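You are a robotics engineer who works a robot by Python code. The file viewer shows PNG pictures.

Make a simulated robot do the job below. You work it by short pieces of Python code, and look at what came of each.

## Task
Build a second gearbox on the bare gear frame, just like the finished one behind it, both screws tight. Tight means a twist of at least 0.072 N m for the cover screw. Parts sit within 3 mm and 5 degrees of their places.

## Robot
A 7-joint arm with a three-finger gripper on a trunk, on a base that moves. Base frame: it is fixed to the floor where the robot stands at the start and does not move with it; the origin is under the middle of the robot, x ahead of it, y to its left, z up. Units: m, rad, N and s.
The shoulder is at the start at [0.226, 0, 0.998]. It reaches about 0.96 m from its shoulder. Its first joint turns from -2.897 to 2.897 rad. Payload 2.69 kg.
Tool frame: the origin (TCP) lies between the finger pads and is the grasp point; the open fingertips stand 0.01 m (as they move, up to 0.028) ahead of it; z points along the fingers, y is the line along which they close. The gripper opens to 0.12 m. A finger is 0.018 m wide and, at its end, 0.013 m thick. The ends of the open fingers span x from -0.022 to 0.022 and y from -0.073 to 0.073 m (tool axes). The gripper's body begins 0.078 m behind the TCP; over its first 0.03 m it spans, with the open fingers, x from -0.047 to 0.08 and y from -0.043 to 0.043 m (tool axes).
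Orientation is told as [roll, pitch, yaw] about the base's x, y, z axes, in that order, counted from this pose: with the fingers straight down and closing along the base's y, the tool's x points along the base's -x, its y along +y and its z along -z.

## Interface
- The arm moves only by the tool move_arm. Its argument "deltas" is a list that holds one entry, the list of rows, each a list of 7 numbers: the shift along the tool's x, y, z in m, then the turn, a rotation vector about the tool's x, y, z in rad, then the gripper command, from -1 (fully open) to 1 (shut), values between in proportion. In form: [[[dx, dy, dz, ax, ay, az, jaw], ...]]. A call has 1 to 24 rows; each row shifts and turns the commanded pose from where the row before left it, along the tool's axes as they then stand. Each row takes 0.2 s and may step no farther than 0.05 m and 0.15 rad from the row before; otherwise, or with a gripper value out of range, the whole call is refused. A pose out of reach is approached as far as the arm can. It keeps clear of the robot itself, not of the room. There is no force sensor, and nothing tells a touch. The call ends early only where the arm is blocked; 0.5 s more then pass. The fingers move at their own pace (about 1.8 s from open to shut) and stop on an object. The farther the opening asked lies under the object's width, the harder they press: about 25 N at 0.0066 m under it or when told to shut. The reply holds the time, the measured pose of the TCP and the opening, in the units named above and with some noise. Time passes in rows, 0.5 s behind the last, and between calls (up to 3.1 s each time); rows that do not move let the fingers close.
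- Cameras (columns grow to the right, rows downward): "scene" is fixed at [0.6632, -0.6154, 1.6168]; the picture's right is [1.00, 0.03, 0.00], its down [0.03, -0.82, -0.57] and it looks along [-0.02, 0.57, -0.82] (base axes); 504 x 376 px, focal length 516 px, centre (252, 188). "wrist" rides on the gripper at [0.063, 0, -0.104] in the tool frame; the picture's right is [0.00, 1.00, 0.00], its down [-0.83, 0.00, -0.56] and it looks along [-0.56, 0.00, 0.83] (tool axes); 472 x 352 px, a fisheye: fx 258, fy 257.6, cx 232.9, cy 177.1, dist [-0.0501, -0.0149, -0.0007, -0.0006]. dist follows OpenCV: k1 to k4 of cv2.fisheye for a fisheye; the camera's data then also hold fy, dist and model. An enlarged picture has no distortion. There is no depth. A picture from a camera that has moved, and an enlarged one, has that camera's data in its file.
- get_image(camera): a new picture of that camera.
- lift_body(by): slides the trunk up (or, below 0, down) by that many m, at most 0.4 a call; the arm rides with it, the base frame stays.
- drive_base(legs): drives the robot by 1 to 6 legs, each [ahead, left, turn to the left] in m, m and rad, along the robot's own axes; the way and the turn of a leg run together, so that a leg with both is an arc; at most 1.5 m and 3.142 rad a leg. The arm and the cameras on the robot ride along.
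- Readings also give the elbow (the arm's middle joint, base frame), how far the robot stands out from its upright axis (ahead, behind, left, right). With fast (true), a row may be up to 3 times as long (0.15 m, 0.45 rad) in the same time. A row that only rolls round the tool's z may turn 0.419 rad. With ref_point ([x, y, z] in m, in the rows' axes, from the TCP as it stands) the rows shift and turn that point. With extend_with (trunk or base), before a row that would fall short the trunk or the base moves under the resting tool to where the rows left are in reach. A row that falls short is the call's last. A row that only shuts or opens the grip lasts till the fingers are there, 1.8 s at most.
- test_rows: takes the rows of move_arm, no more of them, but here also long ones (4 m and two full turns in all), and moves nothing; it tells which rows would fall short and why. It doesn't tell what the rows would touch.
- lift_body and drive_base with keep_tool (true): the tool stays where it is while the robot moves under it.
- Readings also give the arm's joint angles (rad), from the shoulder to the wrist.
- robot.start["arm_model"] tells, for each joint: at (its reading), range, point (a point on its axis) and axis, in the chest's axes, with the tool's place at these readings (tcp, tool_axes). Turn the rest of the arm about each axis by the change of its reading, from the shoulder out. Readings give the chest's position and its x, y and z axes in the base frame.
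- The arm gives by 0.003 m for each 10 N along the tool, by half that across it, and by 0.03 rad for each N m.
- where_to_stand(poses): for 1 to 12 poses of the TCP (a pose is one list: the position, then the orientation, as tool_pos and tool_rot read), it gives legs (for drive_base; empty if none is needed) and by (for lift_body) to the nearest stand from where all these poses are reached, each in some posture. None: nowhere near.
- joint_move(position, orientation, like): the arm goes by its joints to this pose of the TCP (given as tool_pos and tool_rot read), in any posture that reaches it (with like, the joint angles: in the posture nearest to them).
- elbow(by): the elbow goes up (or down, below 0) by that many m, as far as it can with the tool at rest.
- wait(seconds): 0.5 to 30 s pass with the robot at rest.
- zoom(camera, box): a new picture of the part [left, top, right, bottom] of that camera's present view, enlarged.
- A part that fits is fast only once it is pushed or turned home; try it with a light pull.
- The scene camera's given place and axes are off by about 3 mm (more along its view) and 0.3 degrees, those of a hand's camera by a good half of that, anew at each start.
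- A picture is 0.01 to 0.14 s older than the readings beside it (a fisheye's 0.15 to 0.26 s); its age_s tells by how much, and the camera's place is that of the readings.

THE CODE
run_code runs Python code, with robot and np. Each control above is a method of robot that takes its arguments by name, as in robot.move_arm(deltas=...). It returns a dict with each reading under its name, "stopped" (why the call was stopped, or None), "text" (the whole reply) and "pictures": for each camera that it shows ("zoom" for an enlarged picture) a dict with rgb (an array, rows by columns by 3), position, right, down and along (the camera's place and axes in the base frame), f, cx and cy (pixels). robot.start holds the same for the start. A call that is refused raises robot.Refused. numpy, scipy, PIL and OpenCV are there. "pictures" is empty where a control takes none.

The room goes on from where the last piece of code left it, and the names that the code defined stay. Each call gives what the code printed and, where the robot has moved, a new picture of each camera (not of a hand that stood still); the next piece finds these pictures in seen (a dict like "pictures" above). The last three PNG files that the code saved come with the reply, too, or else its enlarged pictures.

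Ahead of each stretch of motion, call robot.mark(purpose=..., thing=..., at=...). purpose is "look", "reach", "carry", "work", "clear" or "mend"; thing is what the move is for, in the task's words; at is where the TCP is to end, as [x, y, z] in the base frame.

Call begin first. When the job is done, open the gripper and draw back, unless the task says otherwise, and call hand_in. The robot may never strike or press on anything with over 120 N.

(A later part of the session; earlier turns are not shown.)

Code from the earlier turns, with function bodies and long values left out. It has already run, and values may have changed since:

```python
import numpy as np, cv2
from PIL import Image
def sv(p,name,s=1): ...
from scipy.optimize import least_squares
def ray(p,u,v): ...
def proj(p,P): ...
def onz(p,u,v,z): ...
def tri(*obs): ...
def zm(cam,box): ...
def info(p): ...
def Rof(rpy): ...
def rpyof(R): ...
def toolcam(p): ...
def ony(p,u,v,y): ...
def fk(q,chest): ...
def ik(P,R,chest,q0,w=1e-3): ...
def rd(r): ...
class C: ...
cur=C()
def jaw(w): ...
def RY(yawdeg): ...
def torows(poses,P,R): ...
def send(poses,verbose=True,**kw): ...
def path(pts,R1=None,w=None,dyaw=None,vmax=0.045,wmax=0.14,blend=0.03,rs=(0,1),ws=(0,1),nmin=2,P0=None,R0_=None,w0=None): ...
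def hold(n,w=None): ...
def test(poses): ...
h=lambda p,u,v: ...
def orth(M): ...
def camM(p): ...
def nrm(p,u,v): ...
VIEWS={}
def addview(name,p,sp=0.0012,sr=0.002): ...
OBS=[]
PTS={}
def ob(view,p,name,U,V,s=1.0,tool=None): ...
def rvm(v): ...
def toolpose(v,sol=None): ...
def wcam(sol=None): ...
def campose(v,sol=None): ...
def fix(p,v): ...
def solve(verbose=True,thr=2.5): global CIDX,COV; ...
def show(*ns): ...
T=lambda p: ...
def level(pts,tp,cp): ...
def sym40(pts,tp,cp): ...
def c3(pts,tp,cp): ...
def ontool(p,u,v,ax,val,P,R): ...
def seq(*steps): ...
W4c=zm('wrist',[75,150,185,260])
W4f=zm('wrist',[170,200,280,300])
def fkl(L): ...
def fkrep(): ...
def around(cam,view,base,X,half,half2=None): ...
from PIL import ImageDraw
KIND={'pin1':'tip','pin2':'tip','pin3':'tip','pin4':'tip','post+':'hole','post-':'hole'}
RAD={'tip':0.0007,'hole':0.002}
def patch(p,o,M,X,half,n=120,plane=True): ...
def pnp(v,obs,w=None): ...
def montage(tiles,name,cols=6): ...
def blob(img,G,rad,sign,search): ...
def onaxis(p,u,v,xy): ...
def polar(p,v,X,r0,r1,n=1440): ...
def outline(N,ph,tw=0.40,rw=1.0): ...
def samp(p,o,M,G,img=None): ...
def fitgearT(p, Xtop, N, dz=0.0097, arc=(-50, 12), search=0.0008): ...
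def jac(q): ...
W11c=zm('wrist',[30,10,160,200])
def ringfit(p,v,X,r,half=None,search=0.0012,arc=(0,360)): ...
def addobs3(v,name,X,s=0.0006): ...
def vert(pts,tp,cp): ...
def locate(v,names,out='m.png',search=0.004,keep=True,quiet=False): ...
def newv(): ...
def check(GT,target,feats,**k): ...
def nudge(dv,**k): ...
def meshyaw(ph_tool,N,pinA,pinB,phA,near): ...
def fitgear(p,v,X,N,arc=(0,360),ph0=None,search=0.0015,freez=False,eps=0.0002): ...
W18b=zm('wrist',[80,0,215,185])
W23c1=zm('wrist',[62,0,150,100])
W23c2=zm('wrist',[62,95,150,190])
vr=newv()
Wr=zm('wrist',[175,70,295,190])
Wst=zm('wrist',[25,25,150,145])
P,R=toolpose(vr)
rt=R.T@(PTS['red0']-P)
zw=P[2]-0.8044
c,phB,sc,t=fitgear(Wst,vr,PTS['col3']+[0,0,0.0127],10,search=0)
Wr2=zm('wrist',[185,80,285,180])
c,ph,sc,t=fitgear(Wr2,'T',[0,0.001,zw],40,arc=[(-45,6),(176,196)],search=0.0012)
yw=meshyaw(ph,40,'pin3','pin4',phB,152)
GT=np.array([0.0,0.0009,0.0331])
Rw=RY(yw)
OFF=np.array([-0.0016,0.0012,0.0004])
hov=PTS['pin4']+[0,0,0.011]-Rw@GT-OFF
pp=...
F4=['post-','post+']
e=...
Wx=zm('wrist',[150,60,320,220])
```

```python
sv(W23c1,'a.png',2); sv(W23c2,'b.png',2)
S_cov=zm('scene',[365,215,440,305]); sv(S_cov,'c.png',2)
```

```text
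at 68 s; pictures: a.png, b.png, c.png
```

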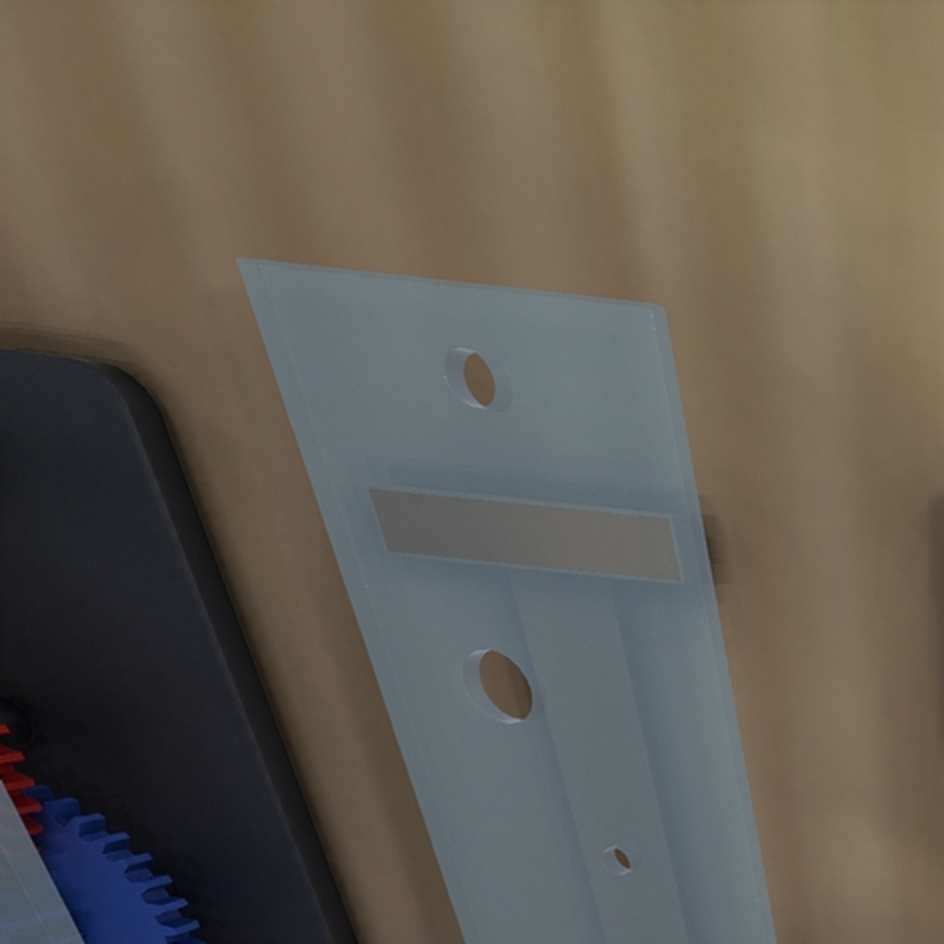

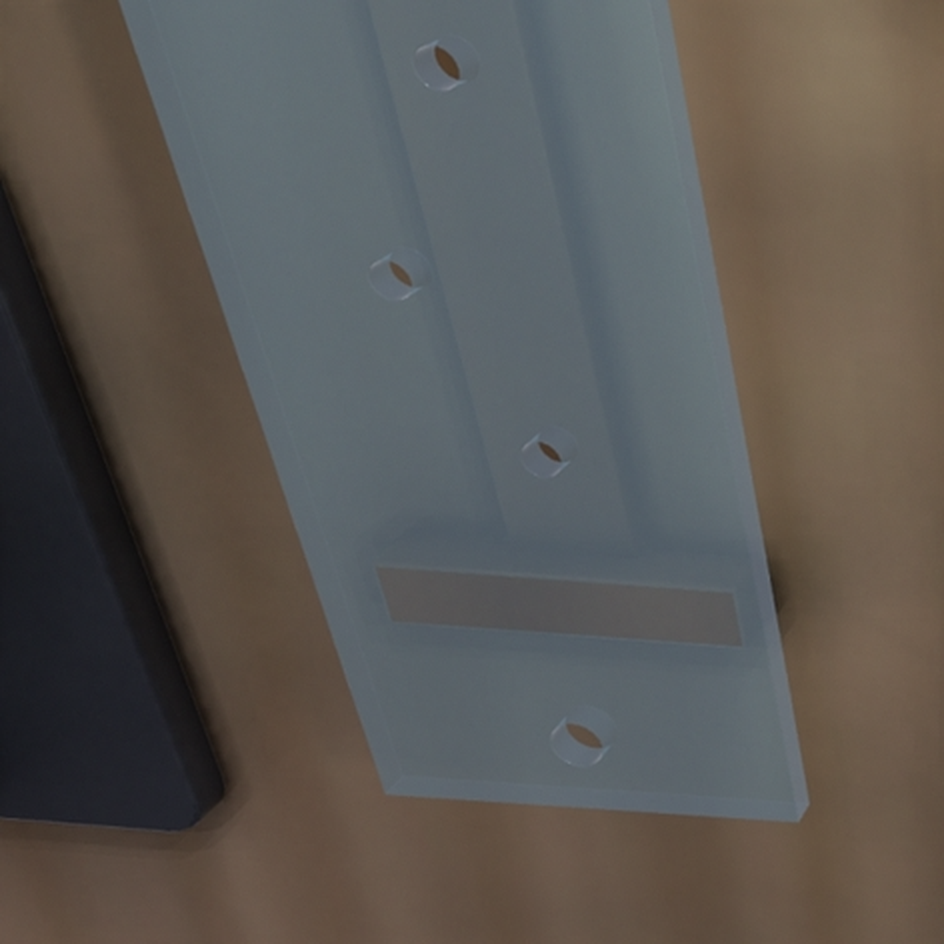

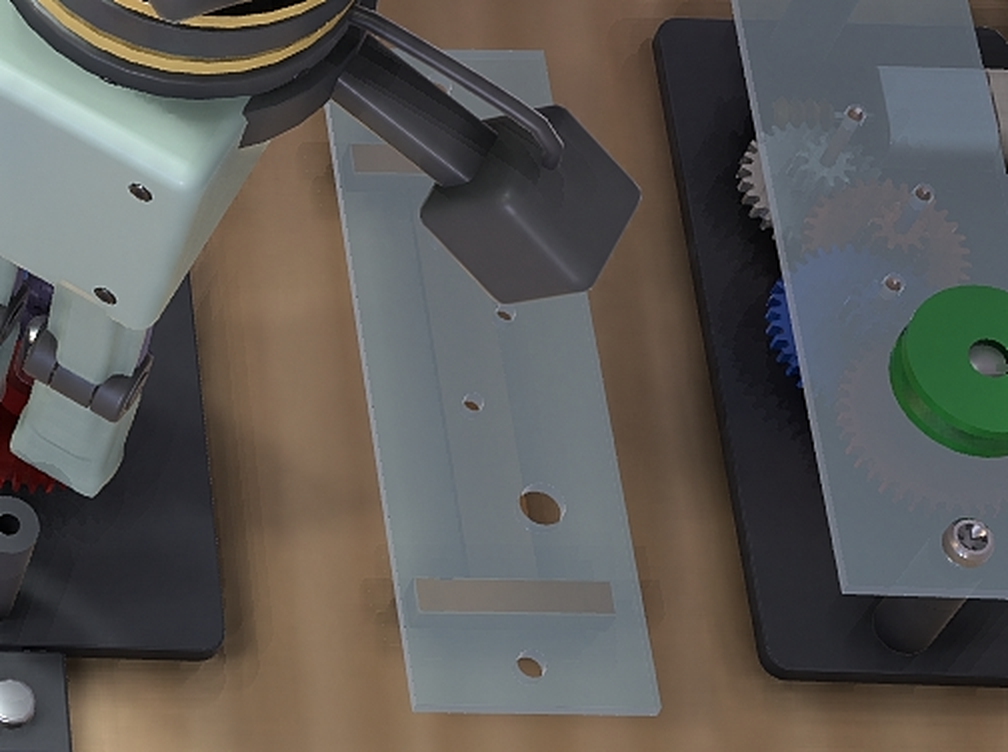

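```python
for v,p,L in [('v23',W23c1,[('c-',479,379),('c4',504,685),('c3',622,858),('kFm',237,258),('kNm',653,304)]),('v23',W23c2,[('c3',447,62),('c2',401,273),('c1',550,451),('c+',584,735),('kFp',385,795),('kNp',799,822)]),
  ('v18',W18b,[('c+',410,361),('c1',569,237),('c2',601,79),('c3',747,44),('kFp',251,256),('kNp',482,516)]),
  ('v11',W11c,[('c-',442,366),('c4',541,543),('c3',640,618),('c2',663,705),('c1',737,749),('c+',797,851),('kFm',317,363),('kFp',750,895)]),
  ('v4',W4c,[('c-',306,404),('c4',581,443),('kNm',160,266),('kFm',293,549)]),('v4',W4f,[('c+',614,24),('kFp',692,200)]),
  ('S',S_cov,[('c-',530,665),('c4',541,507),('c3',472,403),('c2',504,313)])]:
    for n,U,V in L: ob(v,p,n,U,V,s=1.0 if n[0]=='c' else 1.5)
solve(); show('c+','c1','c2','c3','c4','c-','kFp','kNp','kFm','kNm')
for a,b in [('c+','post+'),('c1','pin1'),('c2','pin2'),('c3','pin3'),('c4','pin4'),('c-','post-')]: print(a,PTS[a]-PTS[b])
q=fix(W23c2,'v23'); print('bottom corner',onaxis(*h(q,809,803),PTS['kNp'][:2]))
print('support',[onz(*h(q,*uv),PTS['c1'][2]-0.002) for uv in [(376,567),(734,593),(741,645)]])
print('small hole dia',np.linalg.norm(onz(*h(q,435,45),PTS['c1'][2])-onz(*h(q,460,80),PTS['c1'][2])))
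qs=fix(S_cov,'S'); print('model plate edge',onz(*h(qs,655,40),0.8045),onz(*h(qs,760,655),0.8045),'model cover edge',onz(*h(qs,735,10),0.8445),onz(*h(qs,843,590),0.8445))
```

```text
rms 0.43 S [-0.0023  0.0011 -0.0007 -0.0028  0.0036  0.0003] W [-0.0022 -0.0012  0.0011 -0.0023 -0.0036  0.0021]
outliers []
c+ [ 0.8984 -0.1348  0.8092] sd mm [0.54 0.44 0.94]
c1 [ 0.8951 -0.171   0.8094] sd mm [0.75 0.65 1.5 ]
c2 [ 0.9058 -0.1891  0.8098] sd mm [0.66 0.53 1.29]
c3 [ 0.8964 -0.2102  0.8099] sd mm [0.58 0.45 1.19]
c4 [ 0.9078 -0.2327  0.8095] sd mm [0.55 0.43 0.94]
c- [ 0.9009 -0.2671  0.8097] sd mm [0.53 0.46 0.93]
kFp [ 0.9221 -0.1254  0.8116] sd mm [0.8  0.57 1.13]
kNp [ 0.8736 -0.1273  0.8125] sd mm [0.91 1.56 2.34]
kFm [ 0.9248 -0.2755  0.8118] sd mm [1.21 0.8  1.52]
kNm [ 0.877  -0.2764  0.8118] sd mm [0.83 0.75 1.41]
c+ [ 0.1041 -0.0127 -0.0312]
c1 [ 0.1049 -0.0128 -0.0359]
c2 [ 0.1051 -0.0127 -0.0355]
c3 [ 0.1054 -0.013  -0.0354]
c4 [ 0.1062 -0.0127 -0.0283]
c- [ 0.1066 -0.0129 -0.0307]
bottom corner (np.float64(0.8086878631105202), np.float64(0.00011636080521663846))
support [array([ 0.9182, -0.1539,  0.8074]), array([ 0.8791, -0.1547,  0.8074]), array([ 0.8793, -0.1479,  0.8074])]
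small hole dia 0.0033633946097965605
model plate edge [ 0.9492 -0.1181  0.8045] [ 0.9486 -0.2612  0.8045] model cover edge [ 0.9528 -0.1347  0.8445] [ 0.9525 -0.2648  0.8445]
at 68 s; pictures: none, as the robot has not moved
```

```python
robot.mark(purpose='clear',thing='red gear',at=[0.802,-0.219,0.90])
a=cur.P+[0,0,0.002]
send([(a,cur.R,0.0165),(a,cur.R,0.0165)],verbose=False)
Rw=RY(91.08-0.25); OFF=np.array([-0.001,0.0015,0.0003])
g=np.array([0.8996,-0.201,0.8322])-OFF
robot.mark(purpose='reach',thing='cover',at=list(g+OFF))
pp=seq(dict(pts=[a+[0,0,0.055],g+[-0.002,0,0.078],g+[-0.001,0,0.014]],R1=Rw,w=0.058,rs=(0.17,0.7),ws=(0.17,0.6),blend=0.025,vmax=0.025),dict(pts=[g],nmin=3),('hold',2))
r=send(pp); fkrep()
vc=newv(); Wb=robot.get_image(camera='wrist')['pictures']['wrist']; addview(vc,Wb)
Wc1=zm('wrist',[170,0,300,140]); sv(Wc1,'a.png',2)
Wc2=zm('wrist',[170,120,300,250]); sv(Wc2,'b.png',2)
S_r=zm('scene',[305,200,425,310]); sv(S_r,'c.png',2)
```

```text
t 72.7 cmd [ 0.9006 -0.2025  0.8319] err mm [ 0.1 -0.3 -0.5] rot err [-0.002   0.003  -0.0023] open 0.0584 q [-0.639, 1.688, 1.513, 1.583, 1.45, 1.627, 0.613] elbow [0.6631, 0.0701, 1.0437] chest [0.2551, -0.1181, 0.9979]
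fk [ 0.9    -0.2027  0.8309] fk-cmd [-0.6 -0.2 -1. ] [-0.0014  0.0024 -0.0031]
at 73 s; pictures: scene, wrist, a.png, b.png, c.png
```

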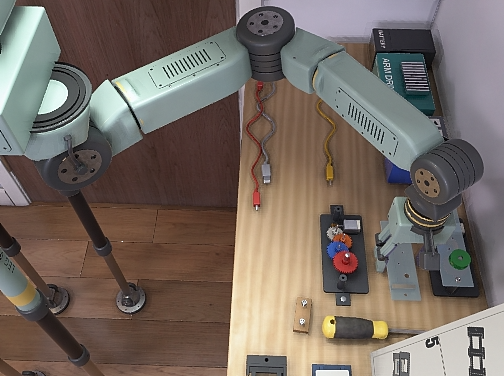

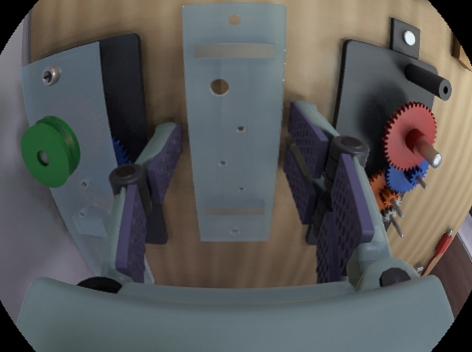

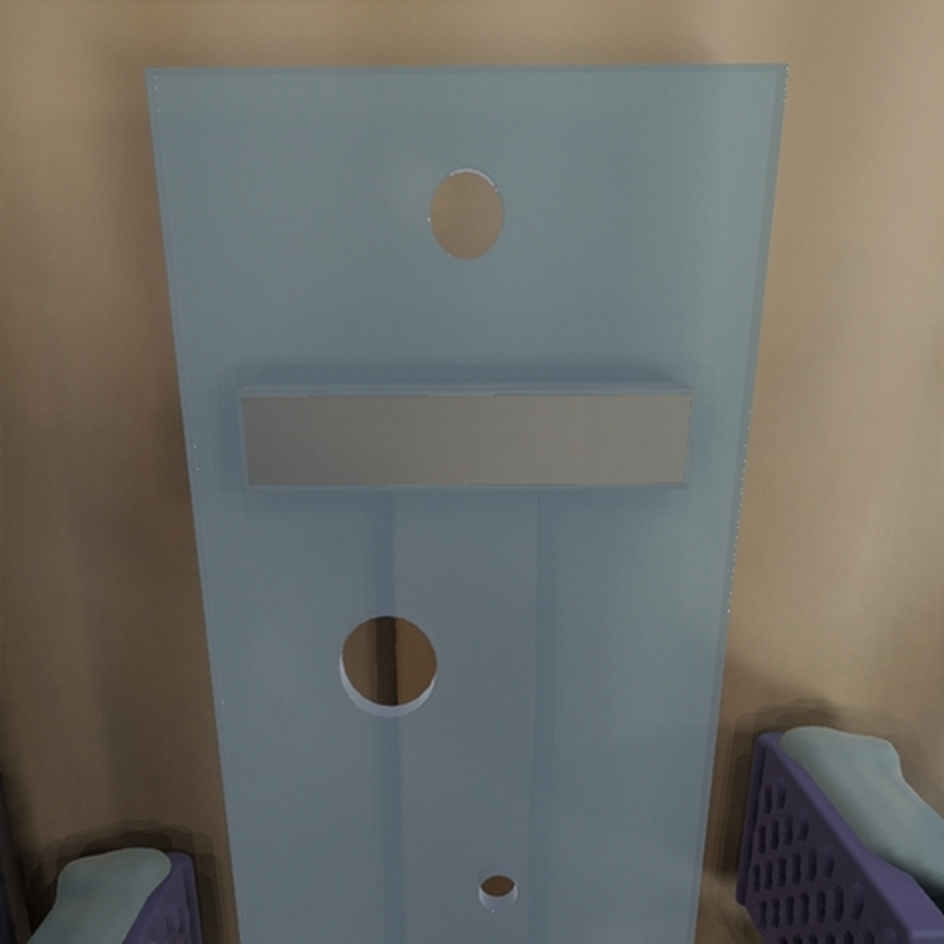

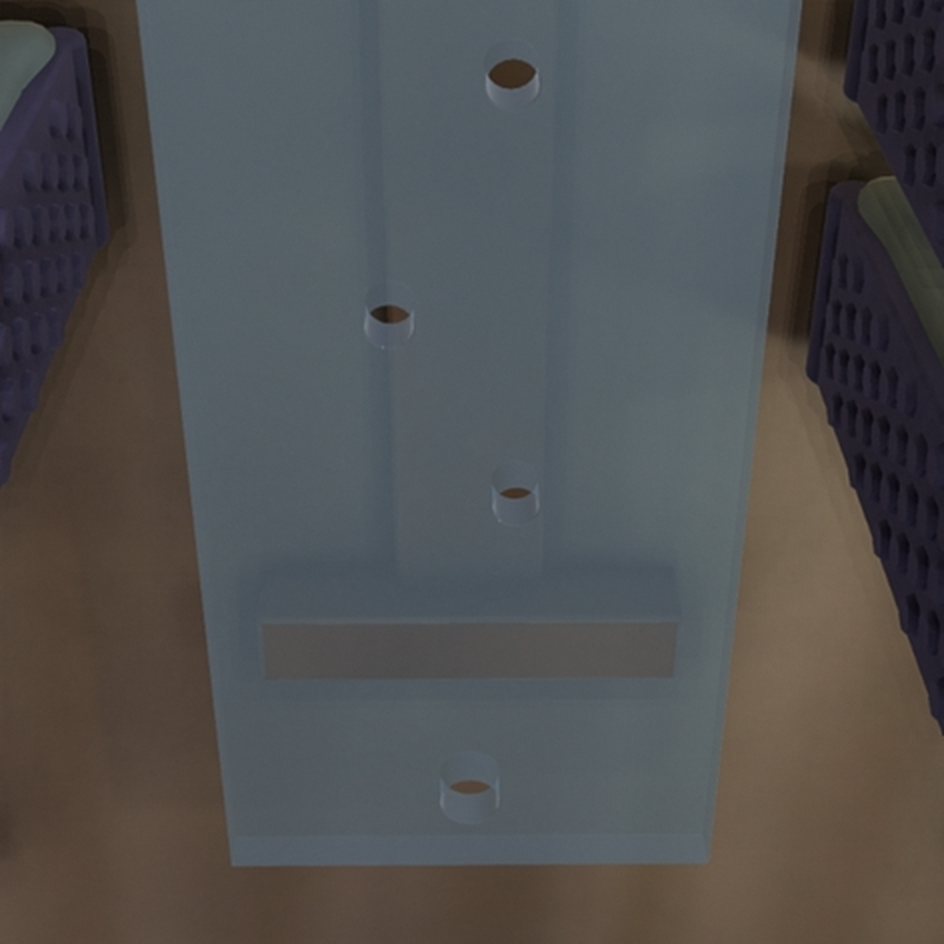

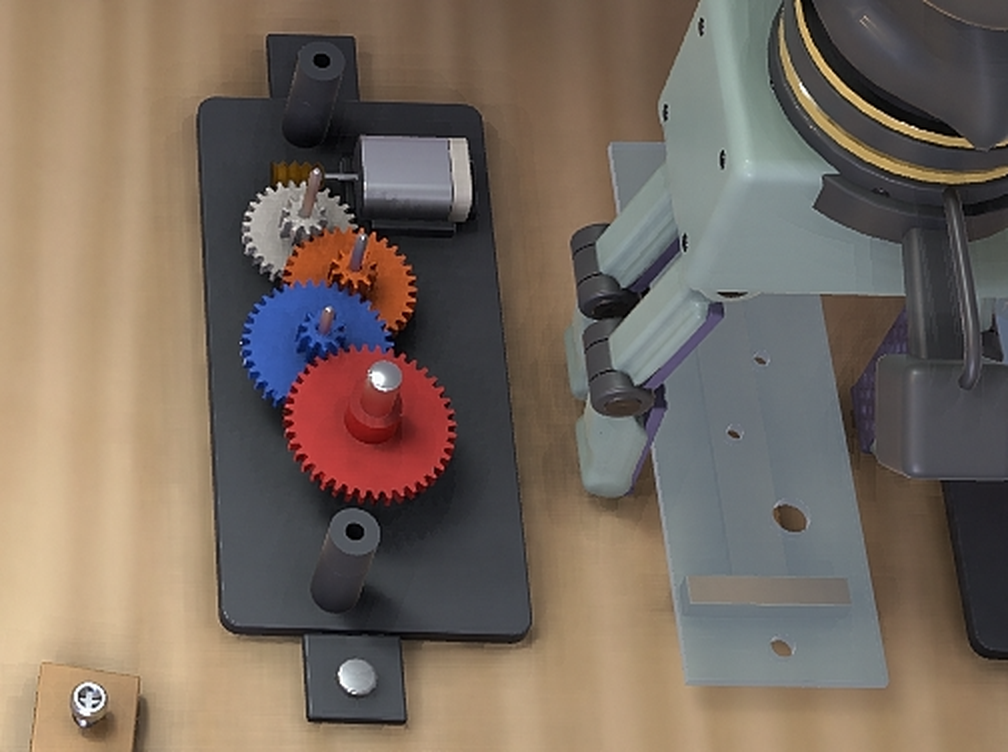

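```python
for p,L in [(Wc1,[('c-',466,215),('c4',388,661),('c3',498,885),('kFm',146,68),('kNm',788,64)]),(Wc2,[('c3',512,73),('c2',389,314),('c1',515,493),('c+',470,787),('kFp',231,866),('kNp',710,863)])]:
    for n,U,V in L: ob(vc,p,n,U,V,s=1.0 if n[0]=='c' else 1.5)
P,R=locate(vc,['post-','pin3','pin2','pin1'])
Wm1=zm('wrist',[20,45,100,125]); sv(Wm1,'b.png',2); Wm2=zm('wrist',[15,105,110,200]); sv(Wm2,'c.png',2)
solve(); P,R=toolpose(vc); print(P,rpyof(R)); CH=['c+','c1','c2','c3','c4','c-']
for n in CH: print(n,R.T@(PTS[n]-P))
r=send(seq(('jaw',0.042),('hold',2))); fkrep()
Wc3=zm('wrist',[150,0,320,250]); sv(Wc3,'a.png',2)
```

```text
v35 {'post-': 0.5, 'pin3': 0.5, 'pin2': 0.1, 'pin1': 0.8} [ 0.8999 -0.2023  0.8313] [ 0.0016 -0.0008  1.5872] minus cmd mm [-0.65  0.17 -0.59]
rms 0.44 S [-0.0025  0.0012 -0.0006 -0.0029  0.0033  0.0004] W [-0.0021 -0.0012  0.0011 -0.0023 -0.0042  0.0019]
outliers []
[ 0.8998 -0.2022  0.8311] [0.0031 0.0006 1.5869]
c+ [-0.0675  0.0004  0.0215]
c1 [-0.0314  0.0042  0.0214]
c2 [-0.0132 -0.0064  0.0214]
c3 [0.0078 0.0033 0.0214]
c4 [ 0.0305 -0.0075  0.0215]
c- [ 0.0649 -0.0001  0.0214]
t 73.9 cmd [ 0.9006 -0.2025  0.8319] err mm [ 0.1 -0.3 -0.4] rot err [-0.002   0.003  -0.0023] open 0.0481 q [-0.639, 1.688, 1.513, 1.581, 1.449, 1.627, 0.613] elbow [0.6631, 0.0701, 1.0437] chest [0.2551, -0.1181, 0.9979]
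fk [ 0.9003 -0.2024  0.831 ] fk-cmd [-0.3  0.1 -0.9] [-0.0022  0.0032 -0.0012]
at 74 s; pictures: scene, wrist, b.png, c.png, a.png
```

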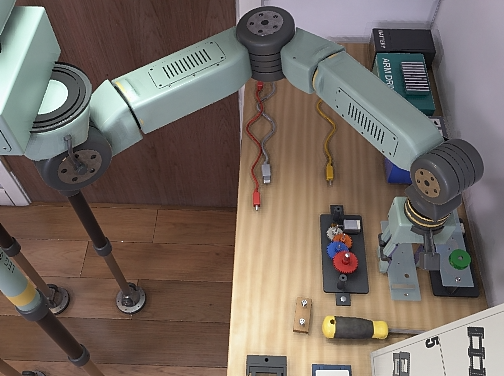

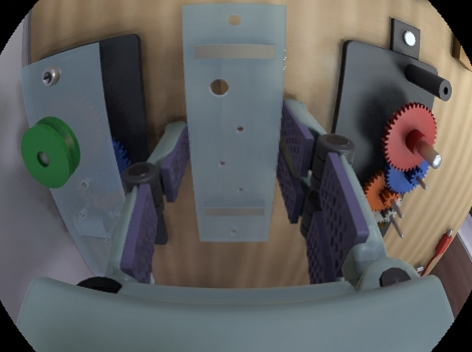

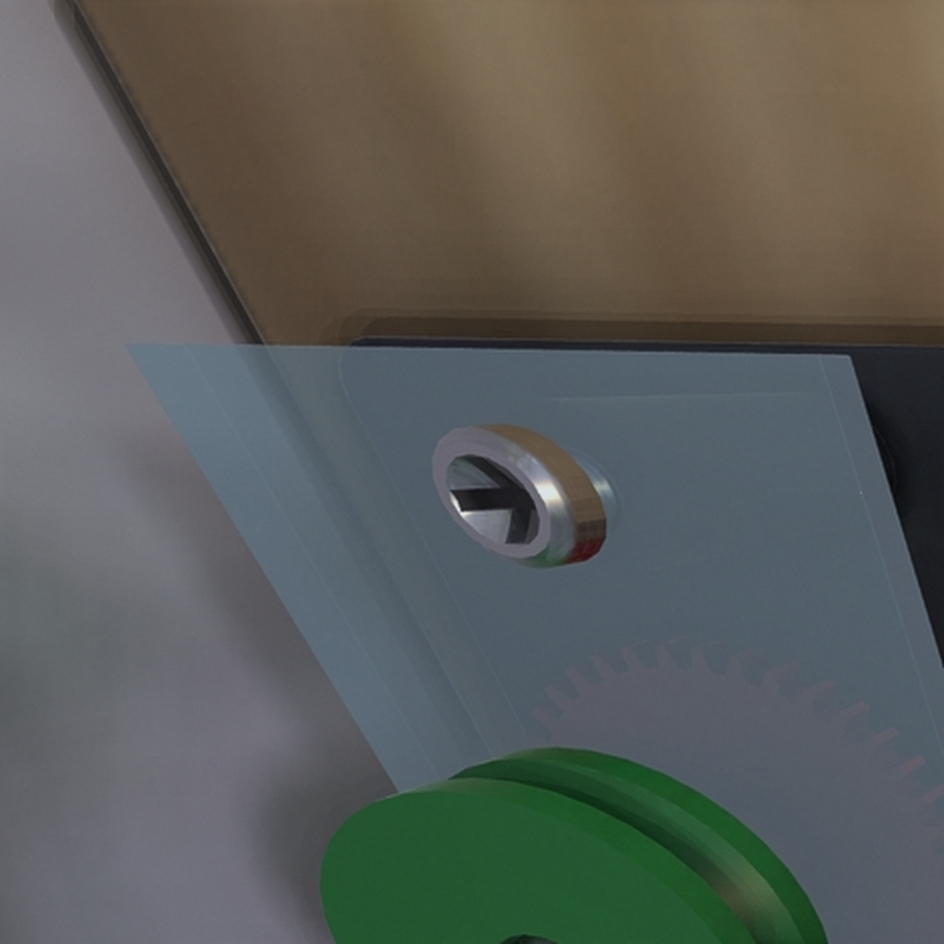

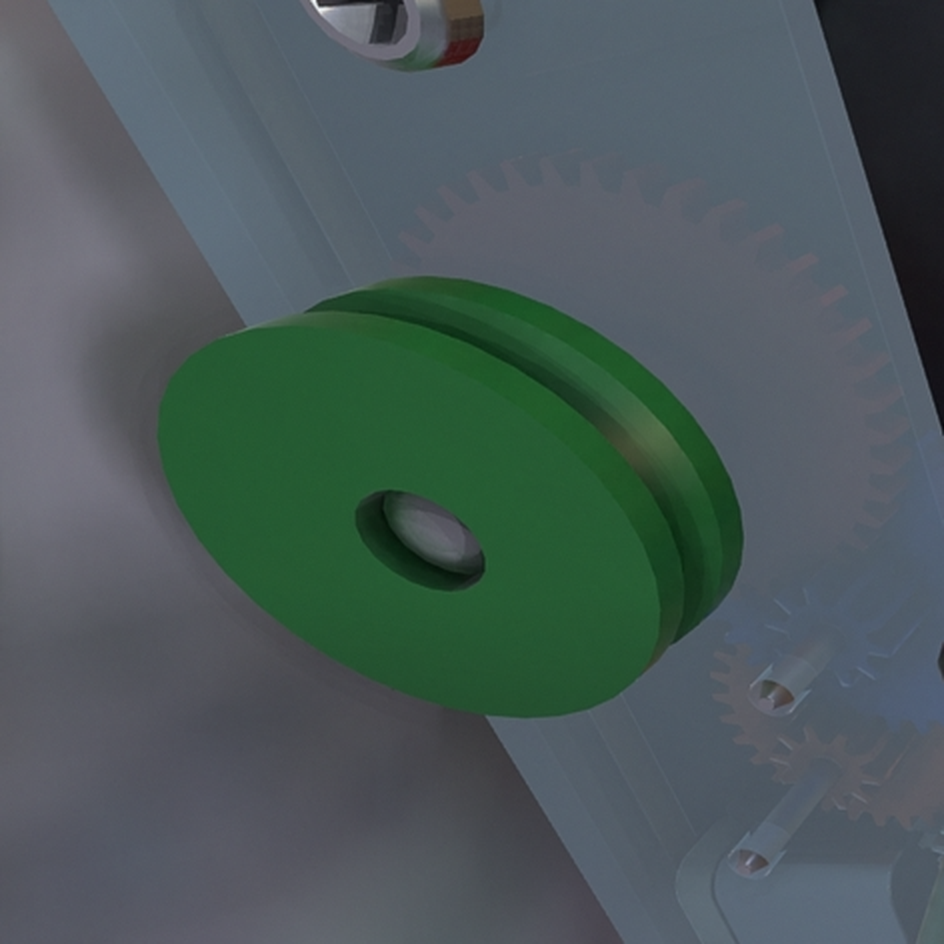

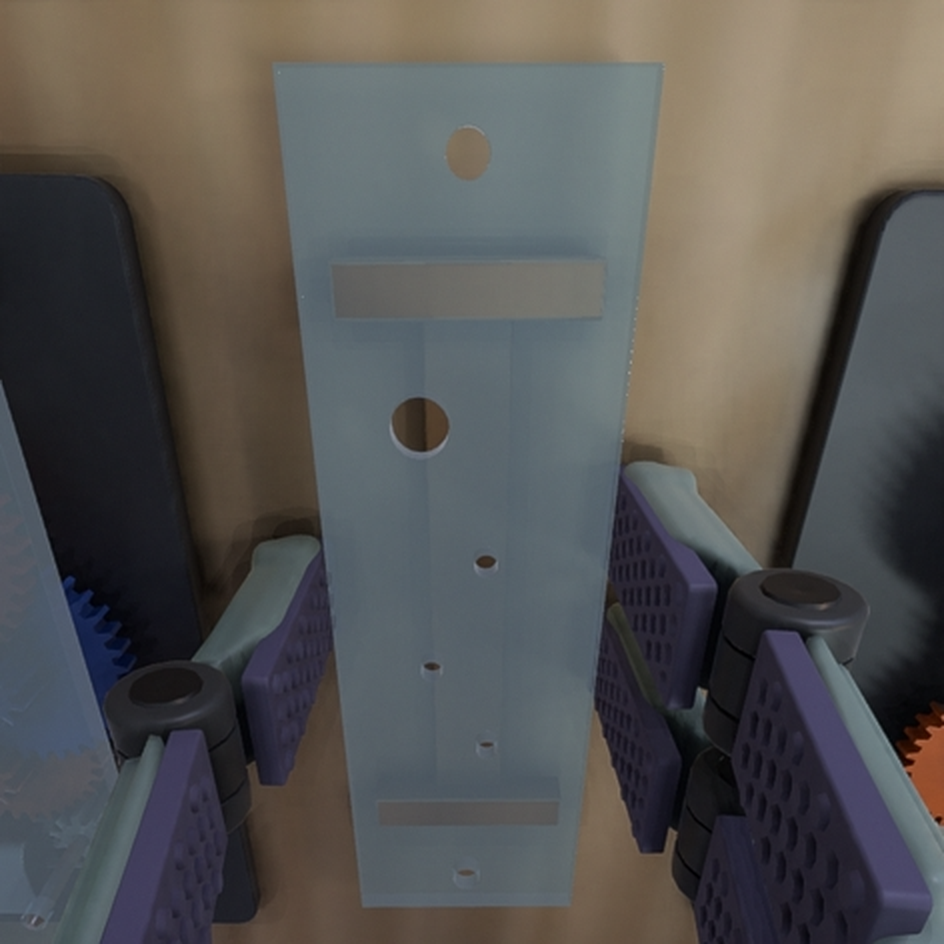

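```python
q=fix(Wc3,'T'); CT={}
for n,uv in zip(['c-','c4','c3','c2','c1','c+'],[(468,153),(419,425),(485,562),(431,666),(486,744),(467,873)]): CT[n]=onz(*h(q,*uv),0.0214); print(n,CT[n])
PAIR=dict(zip(CH,['post+','pin1','pin2','pin3','pin4','post-']))
def coverfit(P,R):
    A=np.array([P+R@CT[n] for n in CH]); B=np.array([PTS[PAIR[n]] for n in CH]); a=A[:,:2]-A[:,:2].mean(0); b=B[:,:2]-B[:,:2].mean(0)
    ang=np.arctan2((a[:,0]*b[:,1]-a[:,1]*b[:,0]).sum(),(a*b).sum()); return A,B,ang
Rw=RY(90); A,B,ang=coverfit(np.zeros(3),Rw); yw=90+np.degrees(ang); Rw=RY(yw); A,B,ang=coverfit(np.zeros(3),Rw)
Pc=(B-A).mean(0); print(yw,Pc,((B-A-Pc)[:,:2]*1e3).round(2).tolist())
OFF=np.array([-0.0013,0.0008,0.0]); hov=np.r_[Pc[:2],0.859+0.023]-OFF; Rw=RY(yw-0.2)
robot.mark(purpose='carry',thing='cover',at=[Pc[0],Pc[1],0.8635])
pp=seq(dict(pts=[cur.P+[0,0,0.075],hov+[0,0,0.025],hov+[0,0,0.008]],R1=Rw,rs=(0.2,0.85),blend=0.025,vmax=0.03),dict(pts=[hov],nmin=3),('hold',2))
r=send(pp); fkrep()
vk=newv(); Wb=robot.get_image(camera='wrist')['pictures']['wrist']; addview(vk,Wb)
Wk1=zm('wrist',[170,0,300,140]); sv(Wk1,'a.png',2)
Wk2=zm('wrist',[170,120,300,250]); sv(Wk2,'b.png',2)
S_k=zm('scene',[305,200,395,320]); sv(S_k,'c.png',2)
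```

```text
c- [ 0.0647 -0.0001  0.0214]
c4 [ 0.0303 -0.0076  0.0214]
c3 [0.0074 0.003  0.0214]
c2 [-0.0135 -0.0068  0.0214]
c1 [-0.0317  0.0038  0.0214]
c+ [-0.0682  0.      0.0214]
89.99499661571431 [ 0.7941 -0.1898  0.8639] [[0.2, -0.42], [-0.08, -0.06], [-0.13, 0.01], [-0.05, -0.04], [-0.1, 0.19], [0.17, 0.32]]
t 76.6 cmd [ 0.7954 -0.1906  0.882 ] err mm [ 0.7  1.9 -2.3] rot err [-0.003   0.001  -0.0032] open 0.0481 q [-0.833, 1.751, 1.374, 1.951, 1.33, 1.681, 0.433] elbow [0.6171, 0.122, 1.0696] chest [0.2559, -0.1164, 0.9949]
fk [ 0.7968 -0.1881  0.8796] fk-cmd [ 1.4  2.6 -2.4] [-0.0016 -0.0016 -0.0036]
at 77 s; pictures: scene, wrist, a.png, b.png, c.png
```

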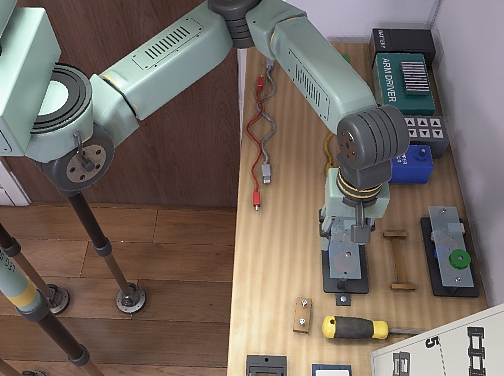

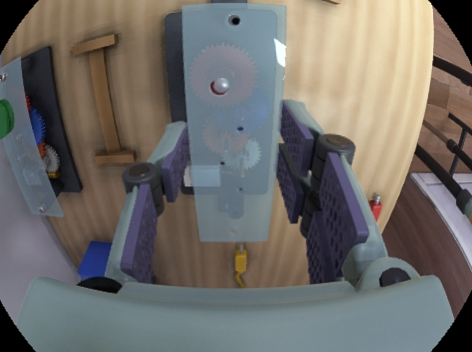

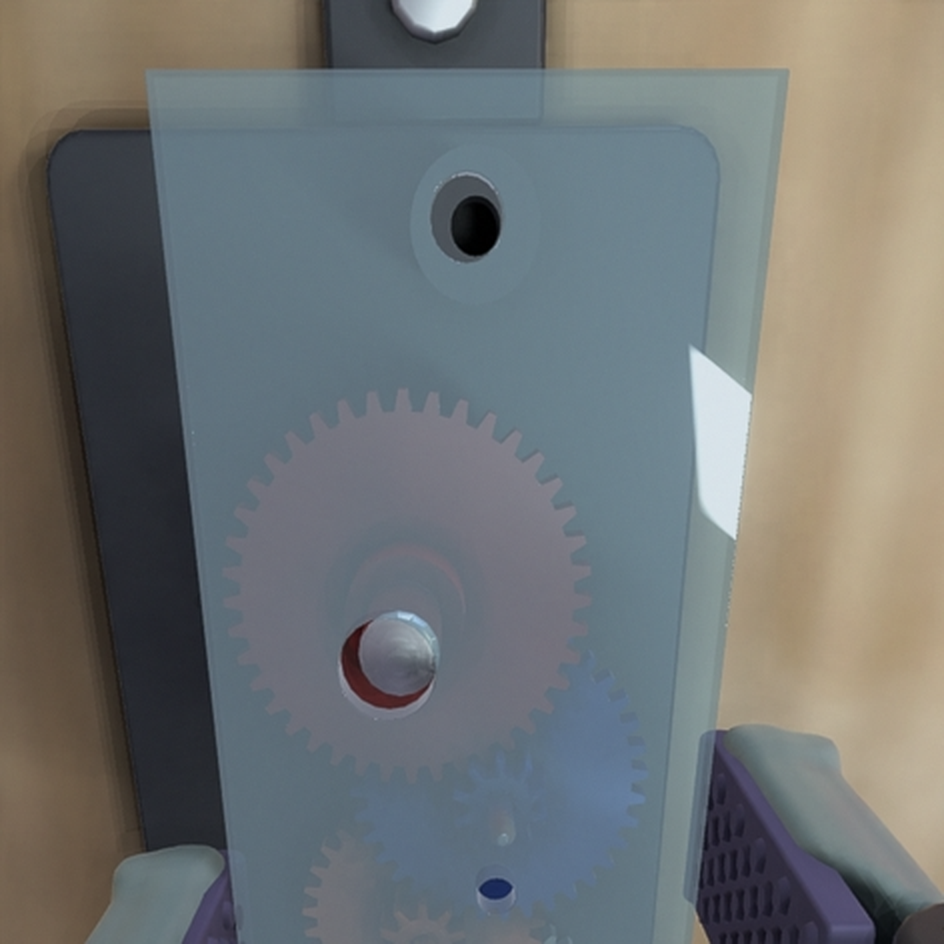

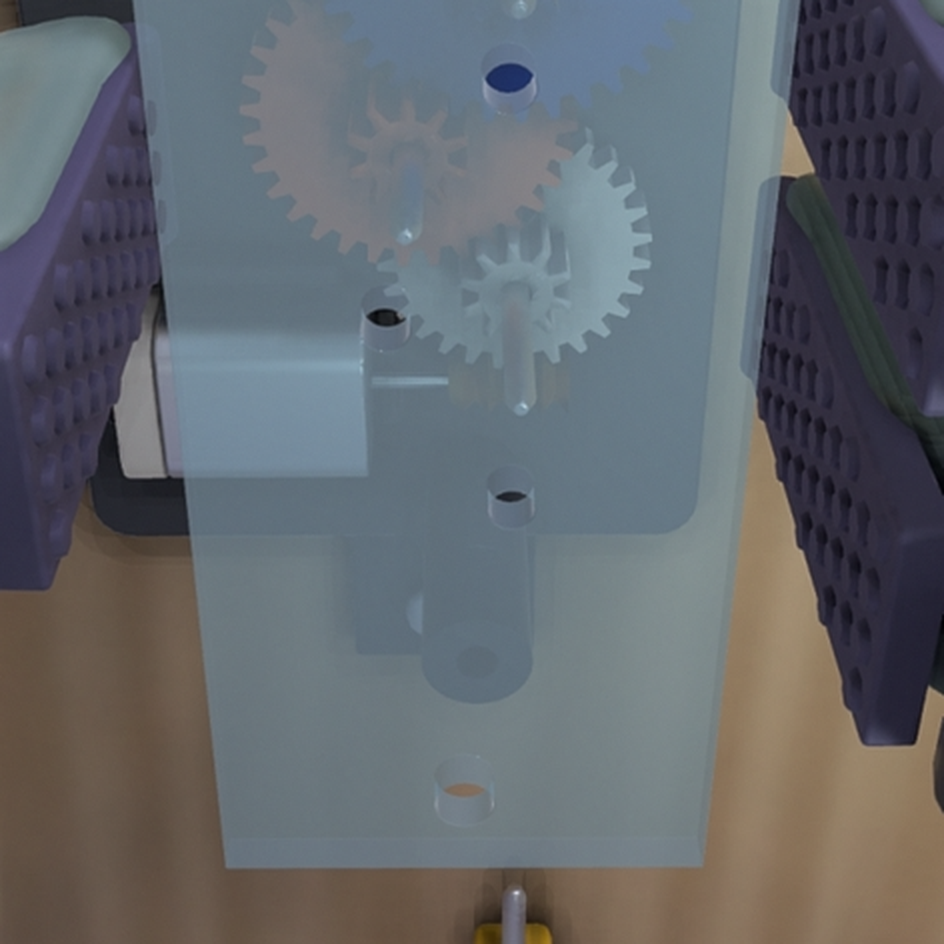

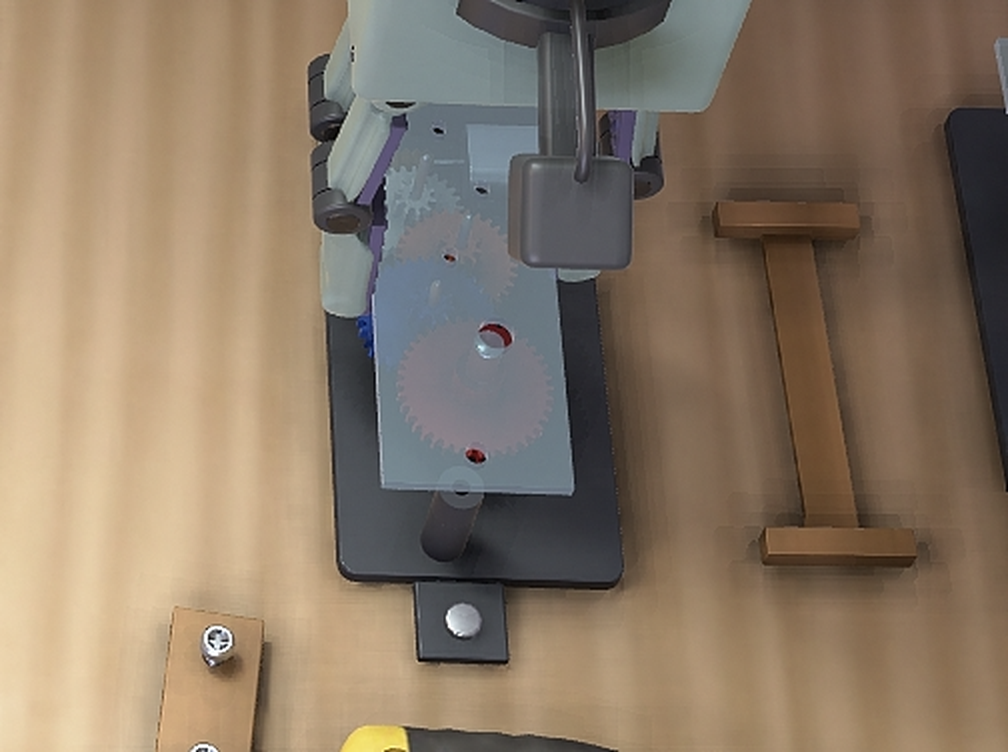

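```python
for p,L in [(Wk1,[('post-',476,226),('pin3',504,839)]),(Wk2,[('pin2',405,235),('pin1',521,408),('post+',478,662)])]:
    for n,U,V in L: ob(vk,p,n,U,V,s=1.0)
print(pnp(vk,[o for o in OBS if o['view']==vk]))
P,R=toolpose(vk); print(P,rpyof(R),(P-cur.P)*1e3)
CM={n:np.r_[PTS[PAIR[n]][:2]-Pc[:2],0] for n in CH}
def coverT(L):
    Rb=RY(90).T
    def res(x):
        Rx=rvm(x[3:])@Rb; return np.concatenate([proj(fix(p,'T'),x[:3]+Rx@CM[n])-np.array([U,V])/2 for p,n,U,V in L]+[(x[2:3]-0.0214)/0.0005,x[3:5]/0.01])
    s=least_squares(res,[0,0,0.0214,0,0,0],x_scale=1e-3); print('cover in hand',s.x,np.abs(s.fun).max().round(2))
    return {n:s.x[:3]+rvm(s.x[3:])@Rb@CM[n] for n in CH}
CT=coverT([(Wk1,'c-',467,218),(Wk1,'c4',387,664),(Wk1,'c3',495,888),(Wk2,'c3',509,77),(Wk2,'c2',385,318),(Wk2,'c1',511,497),(Wk2,'c+',464,790)])
A,B,ang=coverfit(P,R); print(((A-B)*1e3).round(2),np.degrees(ang),A[:,2])
print('shaft top',onz(*h(fix(Wk1,vk),399,654),0.854)-PTS['pin4'])
print('hole dia',[np.linalg.norm(onz(*h(fix(Wk1,'T'),a,y),0.021)-onz(*h(fix(Wk1,'T'),b,y),0.021)) for a,b,y in [(430,504,218),(338,436,664),(476,515,890)]])
```

```text
[0.3452 0.3014 0.4427 0.3857 0.6004]
[ 0.7953 -0.1894  0.8801] [-0.0006  0.003   1.5692] [-0.0232  1.2607 -1.9396]
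cover in hand [ 0.0003 -0.      0.0209  0.0005 -0.0013  0.0018] 0.9
[[ 1.53  0.12 18.66]
 [ 1.41  0.14 13.69]
 [ 1.34  0.1  13.77]
 [ 1.27  0.13 13.75]
 [ 1.2   0.1  21.35]
 [ 1.08  0.12 18.72]] 0.19298217010504712 [0.859  0.8591 0.8591 0.8591 0.8592 0.8592]
shaft top [0.0003 0.0004 0.0162]
hole dia [np.float64(0.005883584229026208), np.float64(0.009272658278140616), np.float64(0.004085821826891535)]
at 77 s; pictures: none, as the robot has not moved
```

```python
def locate2(v,names,thr=2.5,search=0.0025,out='m.png'):
    base=robot.get_image(camera='wrist')['pictures']['wrist']
    if v not in VIEWS: addview(v,base)
    pics={n:around('wrist',v,base,PTS[n],30 if proj(fix(base,v),PTS[n])[1]>25 else 45) for n in names}
    for it in range(2):
        tiles=[];obs=[]
        for n,p in pics.items():
            o,M=campose(v); img,G=patch(p,o,M,PTS[n],0.007,160)
            X,sc,(j,i)=blob(img,G,RAD[KIND[n]],-1 if 'hole' in KIND[n] else 1,search if it==0 else 0.001)
            g=img.astype(float); g=np.clip((g-g.mean())*2+128,0,255).astype(np.uint8)
            t=Image.fromarray(g); D=ImageDraw.Draw(t); D.line([j-4,i,j+4,i],'red'); D.line([j,i-4,j,i+4],'red'); D.text((2,2),f'{n} {sc:.0f}',fill='yellow'); tiles.append(t)
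            dd=M.T@(X-o); obs.append(dict(view=v,name=n,d=dd/np.linalg.norm(dd),s=0.0006,tool=None,sc=sc))
        good=[b for b in obs if b['sc']>thr]; e=pnp(v,good)
    montage(tiles,out); P,R=toolpose(v); print(v,{b['name']:round(float(x),1) for b,x in zip(good,e)},P,rpyof(R),'minus cmd mm',((P-cur.P)*1e3).round(2)); return P,R
def covcheck(names=('post-','pin3','pin2','pin1','post+')):
    P,R=locate2(newv(),names); A,B,ang=coverfit(P,R); e=(A-B)[:,:2].mean(0); zb=A[:,2].mean()-0.0015
    print('  OFFSET mm',(e*1e3).round(2),'turn deg',round(np.degrees(ang),2),'bottom z',round(zb,4),'ends',A[[0,-1],2]-0.0015); return e,ang,zb
e,ang,zb=covcheck()
send(seq(dict(pts=[cur.P+[-0.0008,-0.0001,-0.0025]],R1=rvm([0,0,0.003])@cur.R,nmin=3),('hold',2))); fkrep()
e,ang,zb=covcheck()
Wx=zm('wrist',[170,0,300,140]); sv(Wx,'a.png',2)
```

```text
v37 {'post-': 0.3, 'pin3': 0.2, 'pin2': 0.5, 'pin1': 0.2, 'post+': 0.2} [ 0.7953 -0.1895  0.8801] [-0.0006  0.0033  1.5687] minus cmd mm [-0.02  1.16 -1.9 ]
  OFFSET mm [1.3  0.01] turn deg 0.22 bottom z 0.8576 ends [0.8575 0.8578]
t 77.7 cmd [ 0.7946 -0.1907  0.8795] err mm [ 0.7  0.1 -0.4] rot err [-0.003   0.001  -0.0062] open 0.0481 q [-0.833, 1.749, 1.375, 1.955, 1.33, 1.679, 0.429] elbow [0.6203, 0.1233, 1.0675] chest [0.2559, -0.1165, 0.9949]
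fk [ 0.7956 -0.1891  0.8784] fk-cmd [ 1.   1.6 -1.1] [-0.0032 -0.0004 -0.0063]
v38 {'post-': 0.3, 'pin3': 0.3, 'pin2': 0.4, 'pin1': 0.3, 'post+': 0.1} [ 0.7944 -0.1905  0.8791] [-0.0008  0.0036  1.5683] minus cmd mm [-0.21  0.27 -0.38]
  OFFSET mm [ 0.33 -0.99] turn deg 0.24 bottom z 0.8567 ends [0.8565 0.8568]
at 78 s; pictures: scene, wrist, m.png, a.png
```

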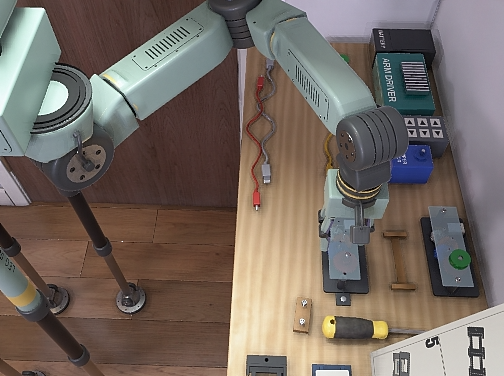

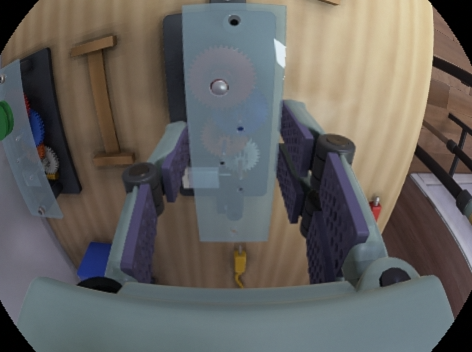

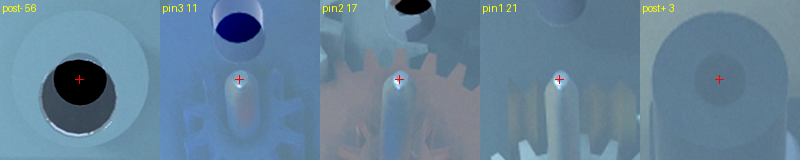

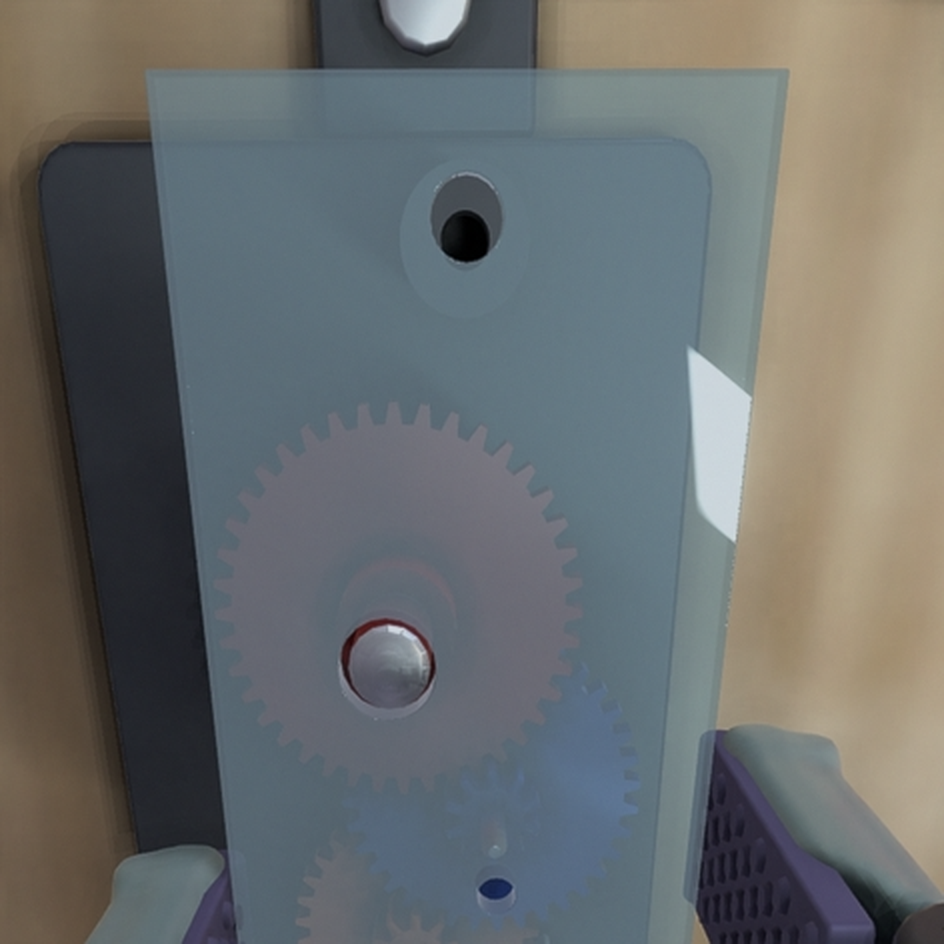

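```python
send(seq(dict(pts=[cur.P+[-0.0001,0.0008,-0.001]],R1=rvm([0,0,0.002])@cur.R,nmin=2),('hold',2))); fkrep()
e,ang,zb=covcheck()
if np.hypot(e[0],e[1]-0.0002)<0.00075:
    nudge([-e[0]*.6,-(e[1]-0.0002)*.6,0.8475-zb],vmax=0.003); fkrep()
    e,ang,zb=covcheck()
Wx=zm('wrist',[170,0,300,140]); sv(Wx,'a.png',2)
Wy=zm('wrist',[170,120,300,250]); sv(Wy,'b.png',2)
```

```text
t 78.8 cmd [ 0.7945 -0.1899  0.8785] err mm [-1.   1.8  0.9] rot err [-0.003  -0.001  -0.0002] open 0.0481 q [-0.836, 1.751, 1.374, 1.957, 1.328, 1.679, 0.422] elbow [0.6152, 0.1217, 1.0657] chest [0.2559, -0.1164, 0.9949]
fk [ 0.795  -0.1881  0.8791] fk-cmd [0.5 1.8 0.6] [-0.0027 -0.0006 -0.0006]
v39 {'post-': 0.5, 'pin3': 0.3, 'pin2': 0.4, 'pin1': 0.4, 'post+': 0.1} [ 0.7939 -0.1891  0.879 ] [-0.0006  0.0039  1.5773] minus cmd mm [-0.56  0.84  0.53]
  OFFSET mm [-0.15  0.39] turn deg -0.27 bottom z 0.8566 ends [0.8564 0.8567]
t 80.3 cmd [ 0.7946 -0.1901  0.8694] err mm [-0.2  0.1  0.8] rot err [-0.003  -0.001  -0.0002] open 0.0481 q [-0.838, 1.738, 1.393, 1.965, 1.346, 1.665, 0.421] elbow [0.6158, 0.123, 1.0636] chest [0.2559, -0.1164, 0.9949]
fk [ 0.7954 -0.1877  0.8683] fk-cmd [ 0.8  2.3 -1.1] [-0.0033 -0.     -0.0002]
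v40 {'post-': 0.2, 'pin3': 0.3, 'pin2': 0.8, 'pin1': 0.3, 'post+': 0.3} [ 0.7938 -0.1895  0.8694] [-0.0014  0.0022  1.5767] minus cmd mm [-0.73  0.6  -0.01]
  OFFSET mm [-0.21  0.07] turn deg -0.23 bottom z 0.847 ends [0.8469 0.847 ]
at 80 s; pictures: scene, wrist, m.png, a.png, b.png
```

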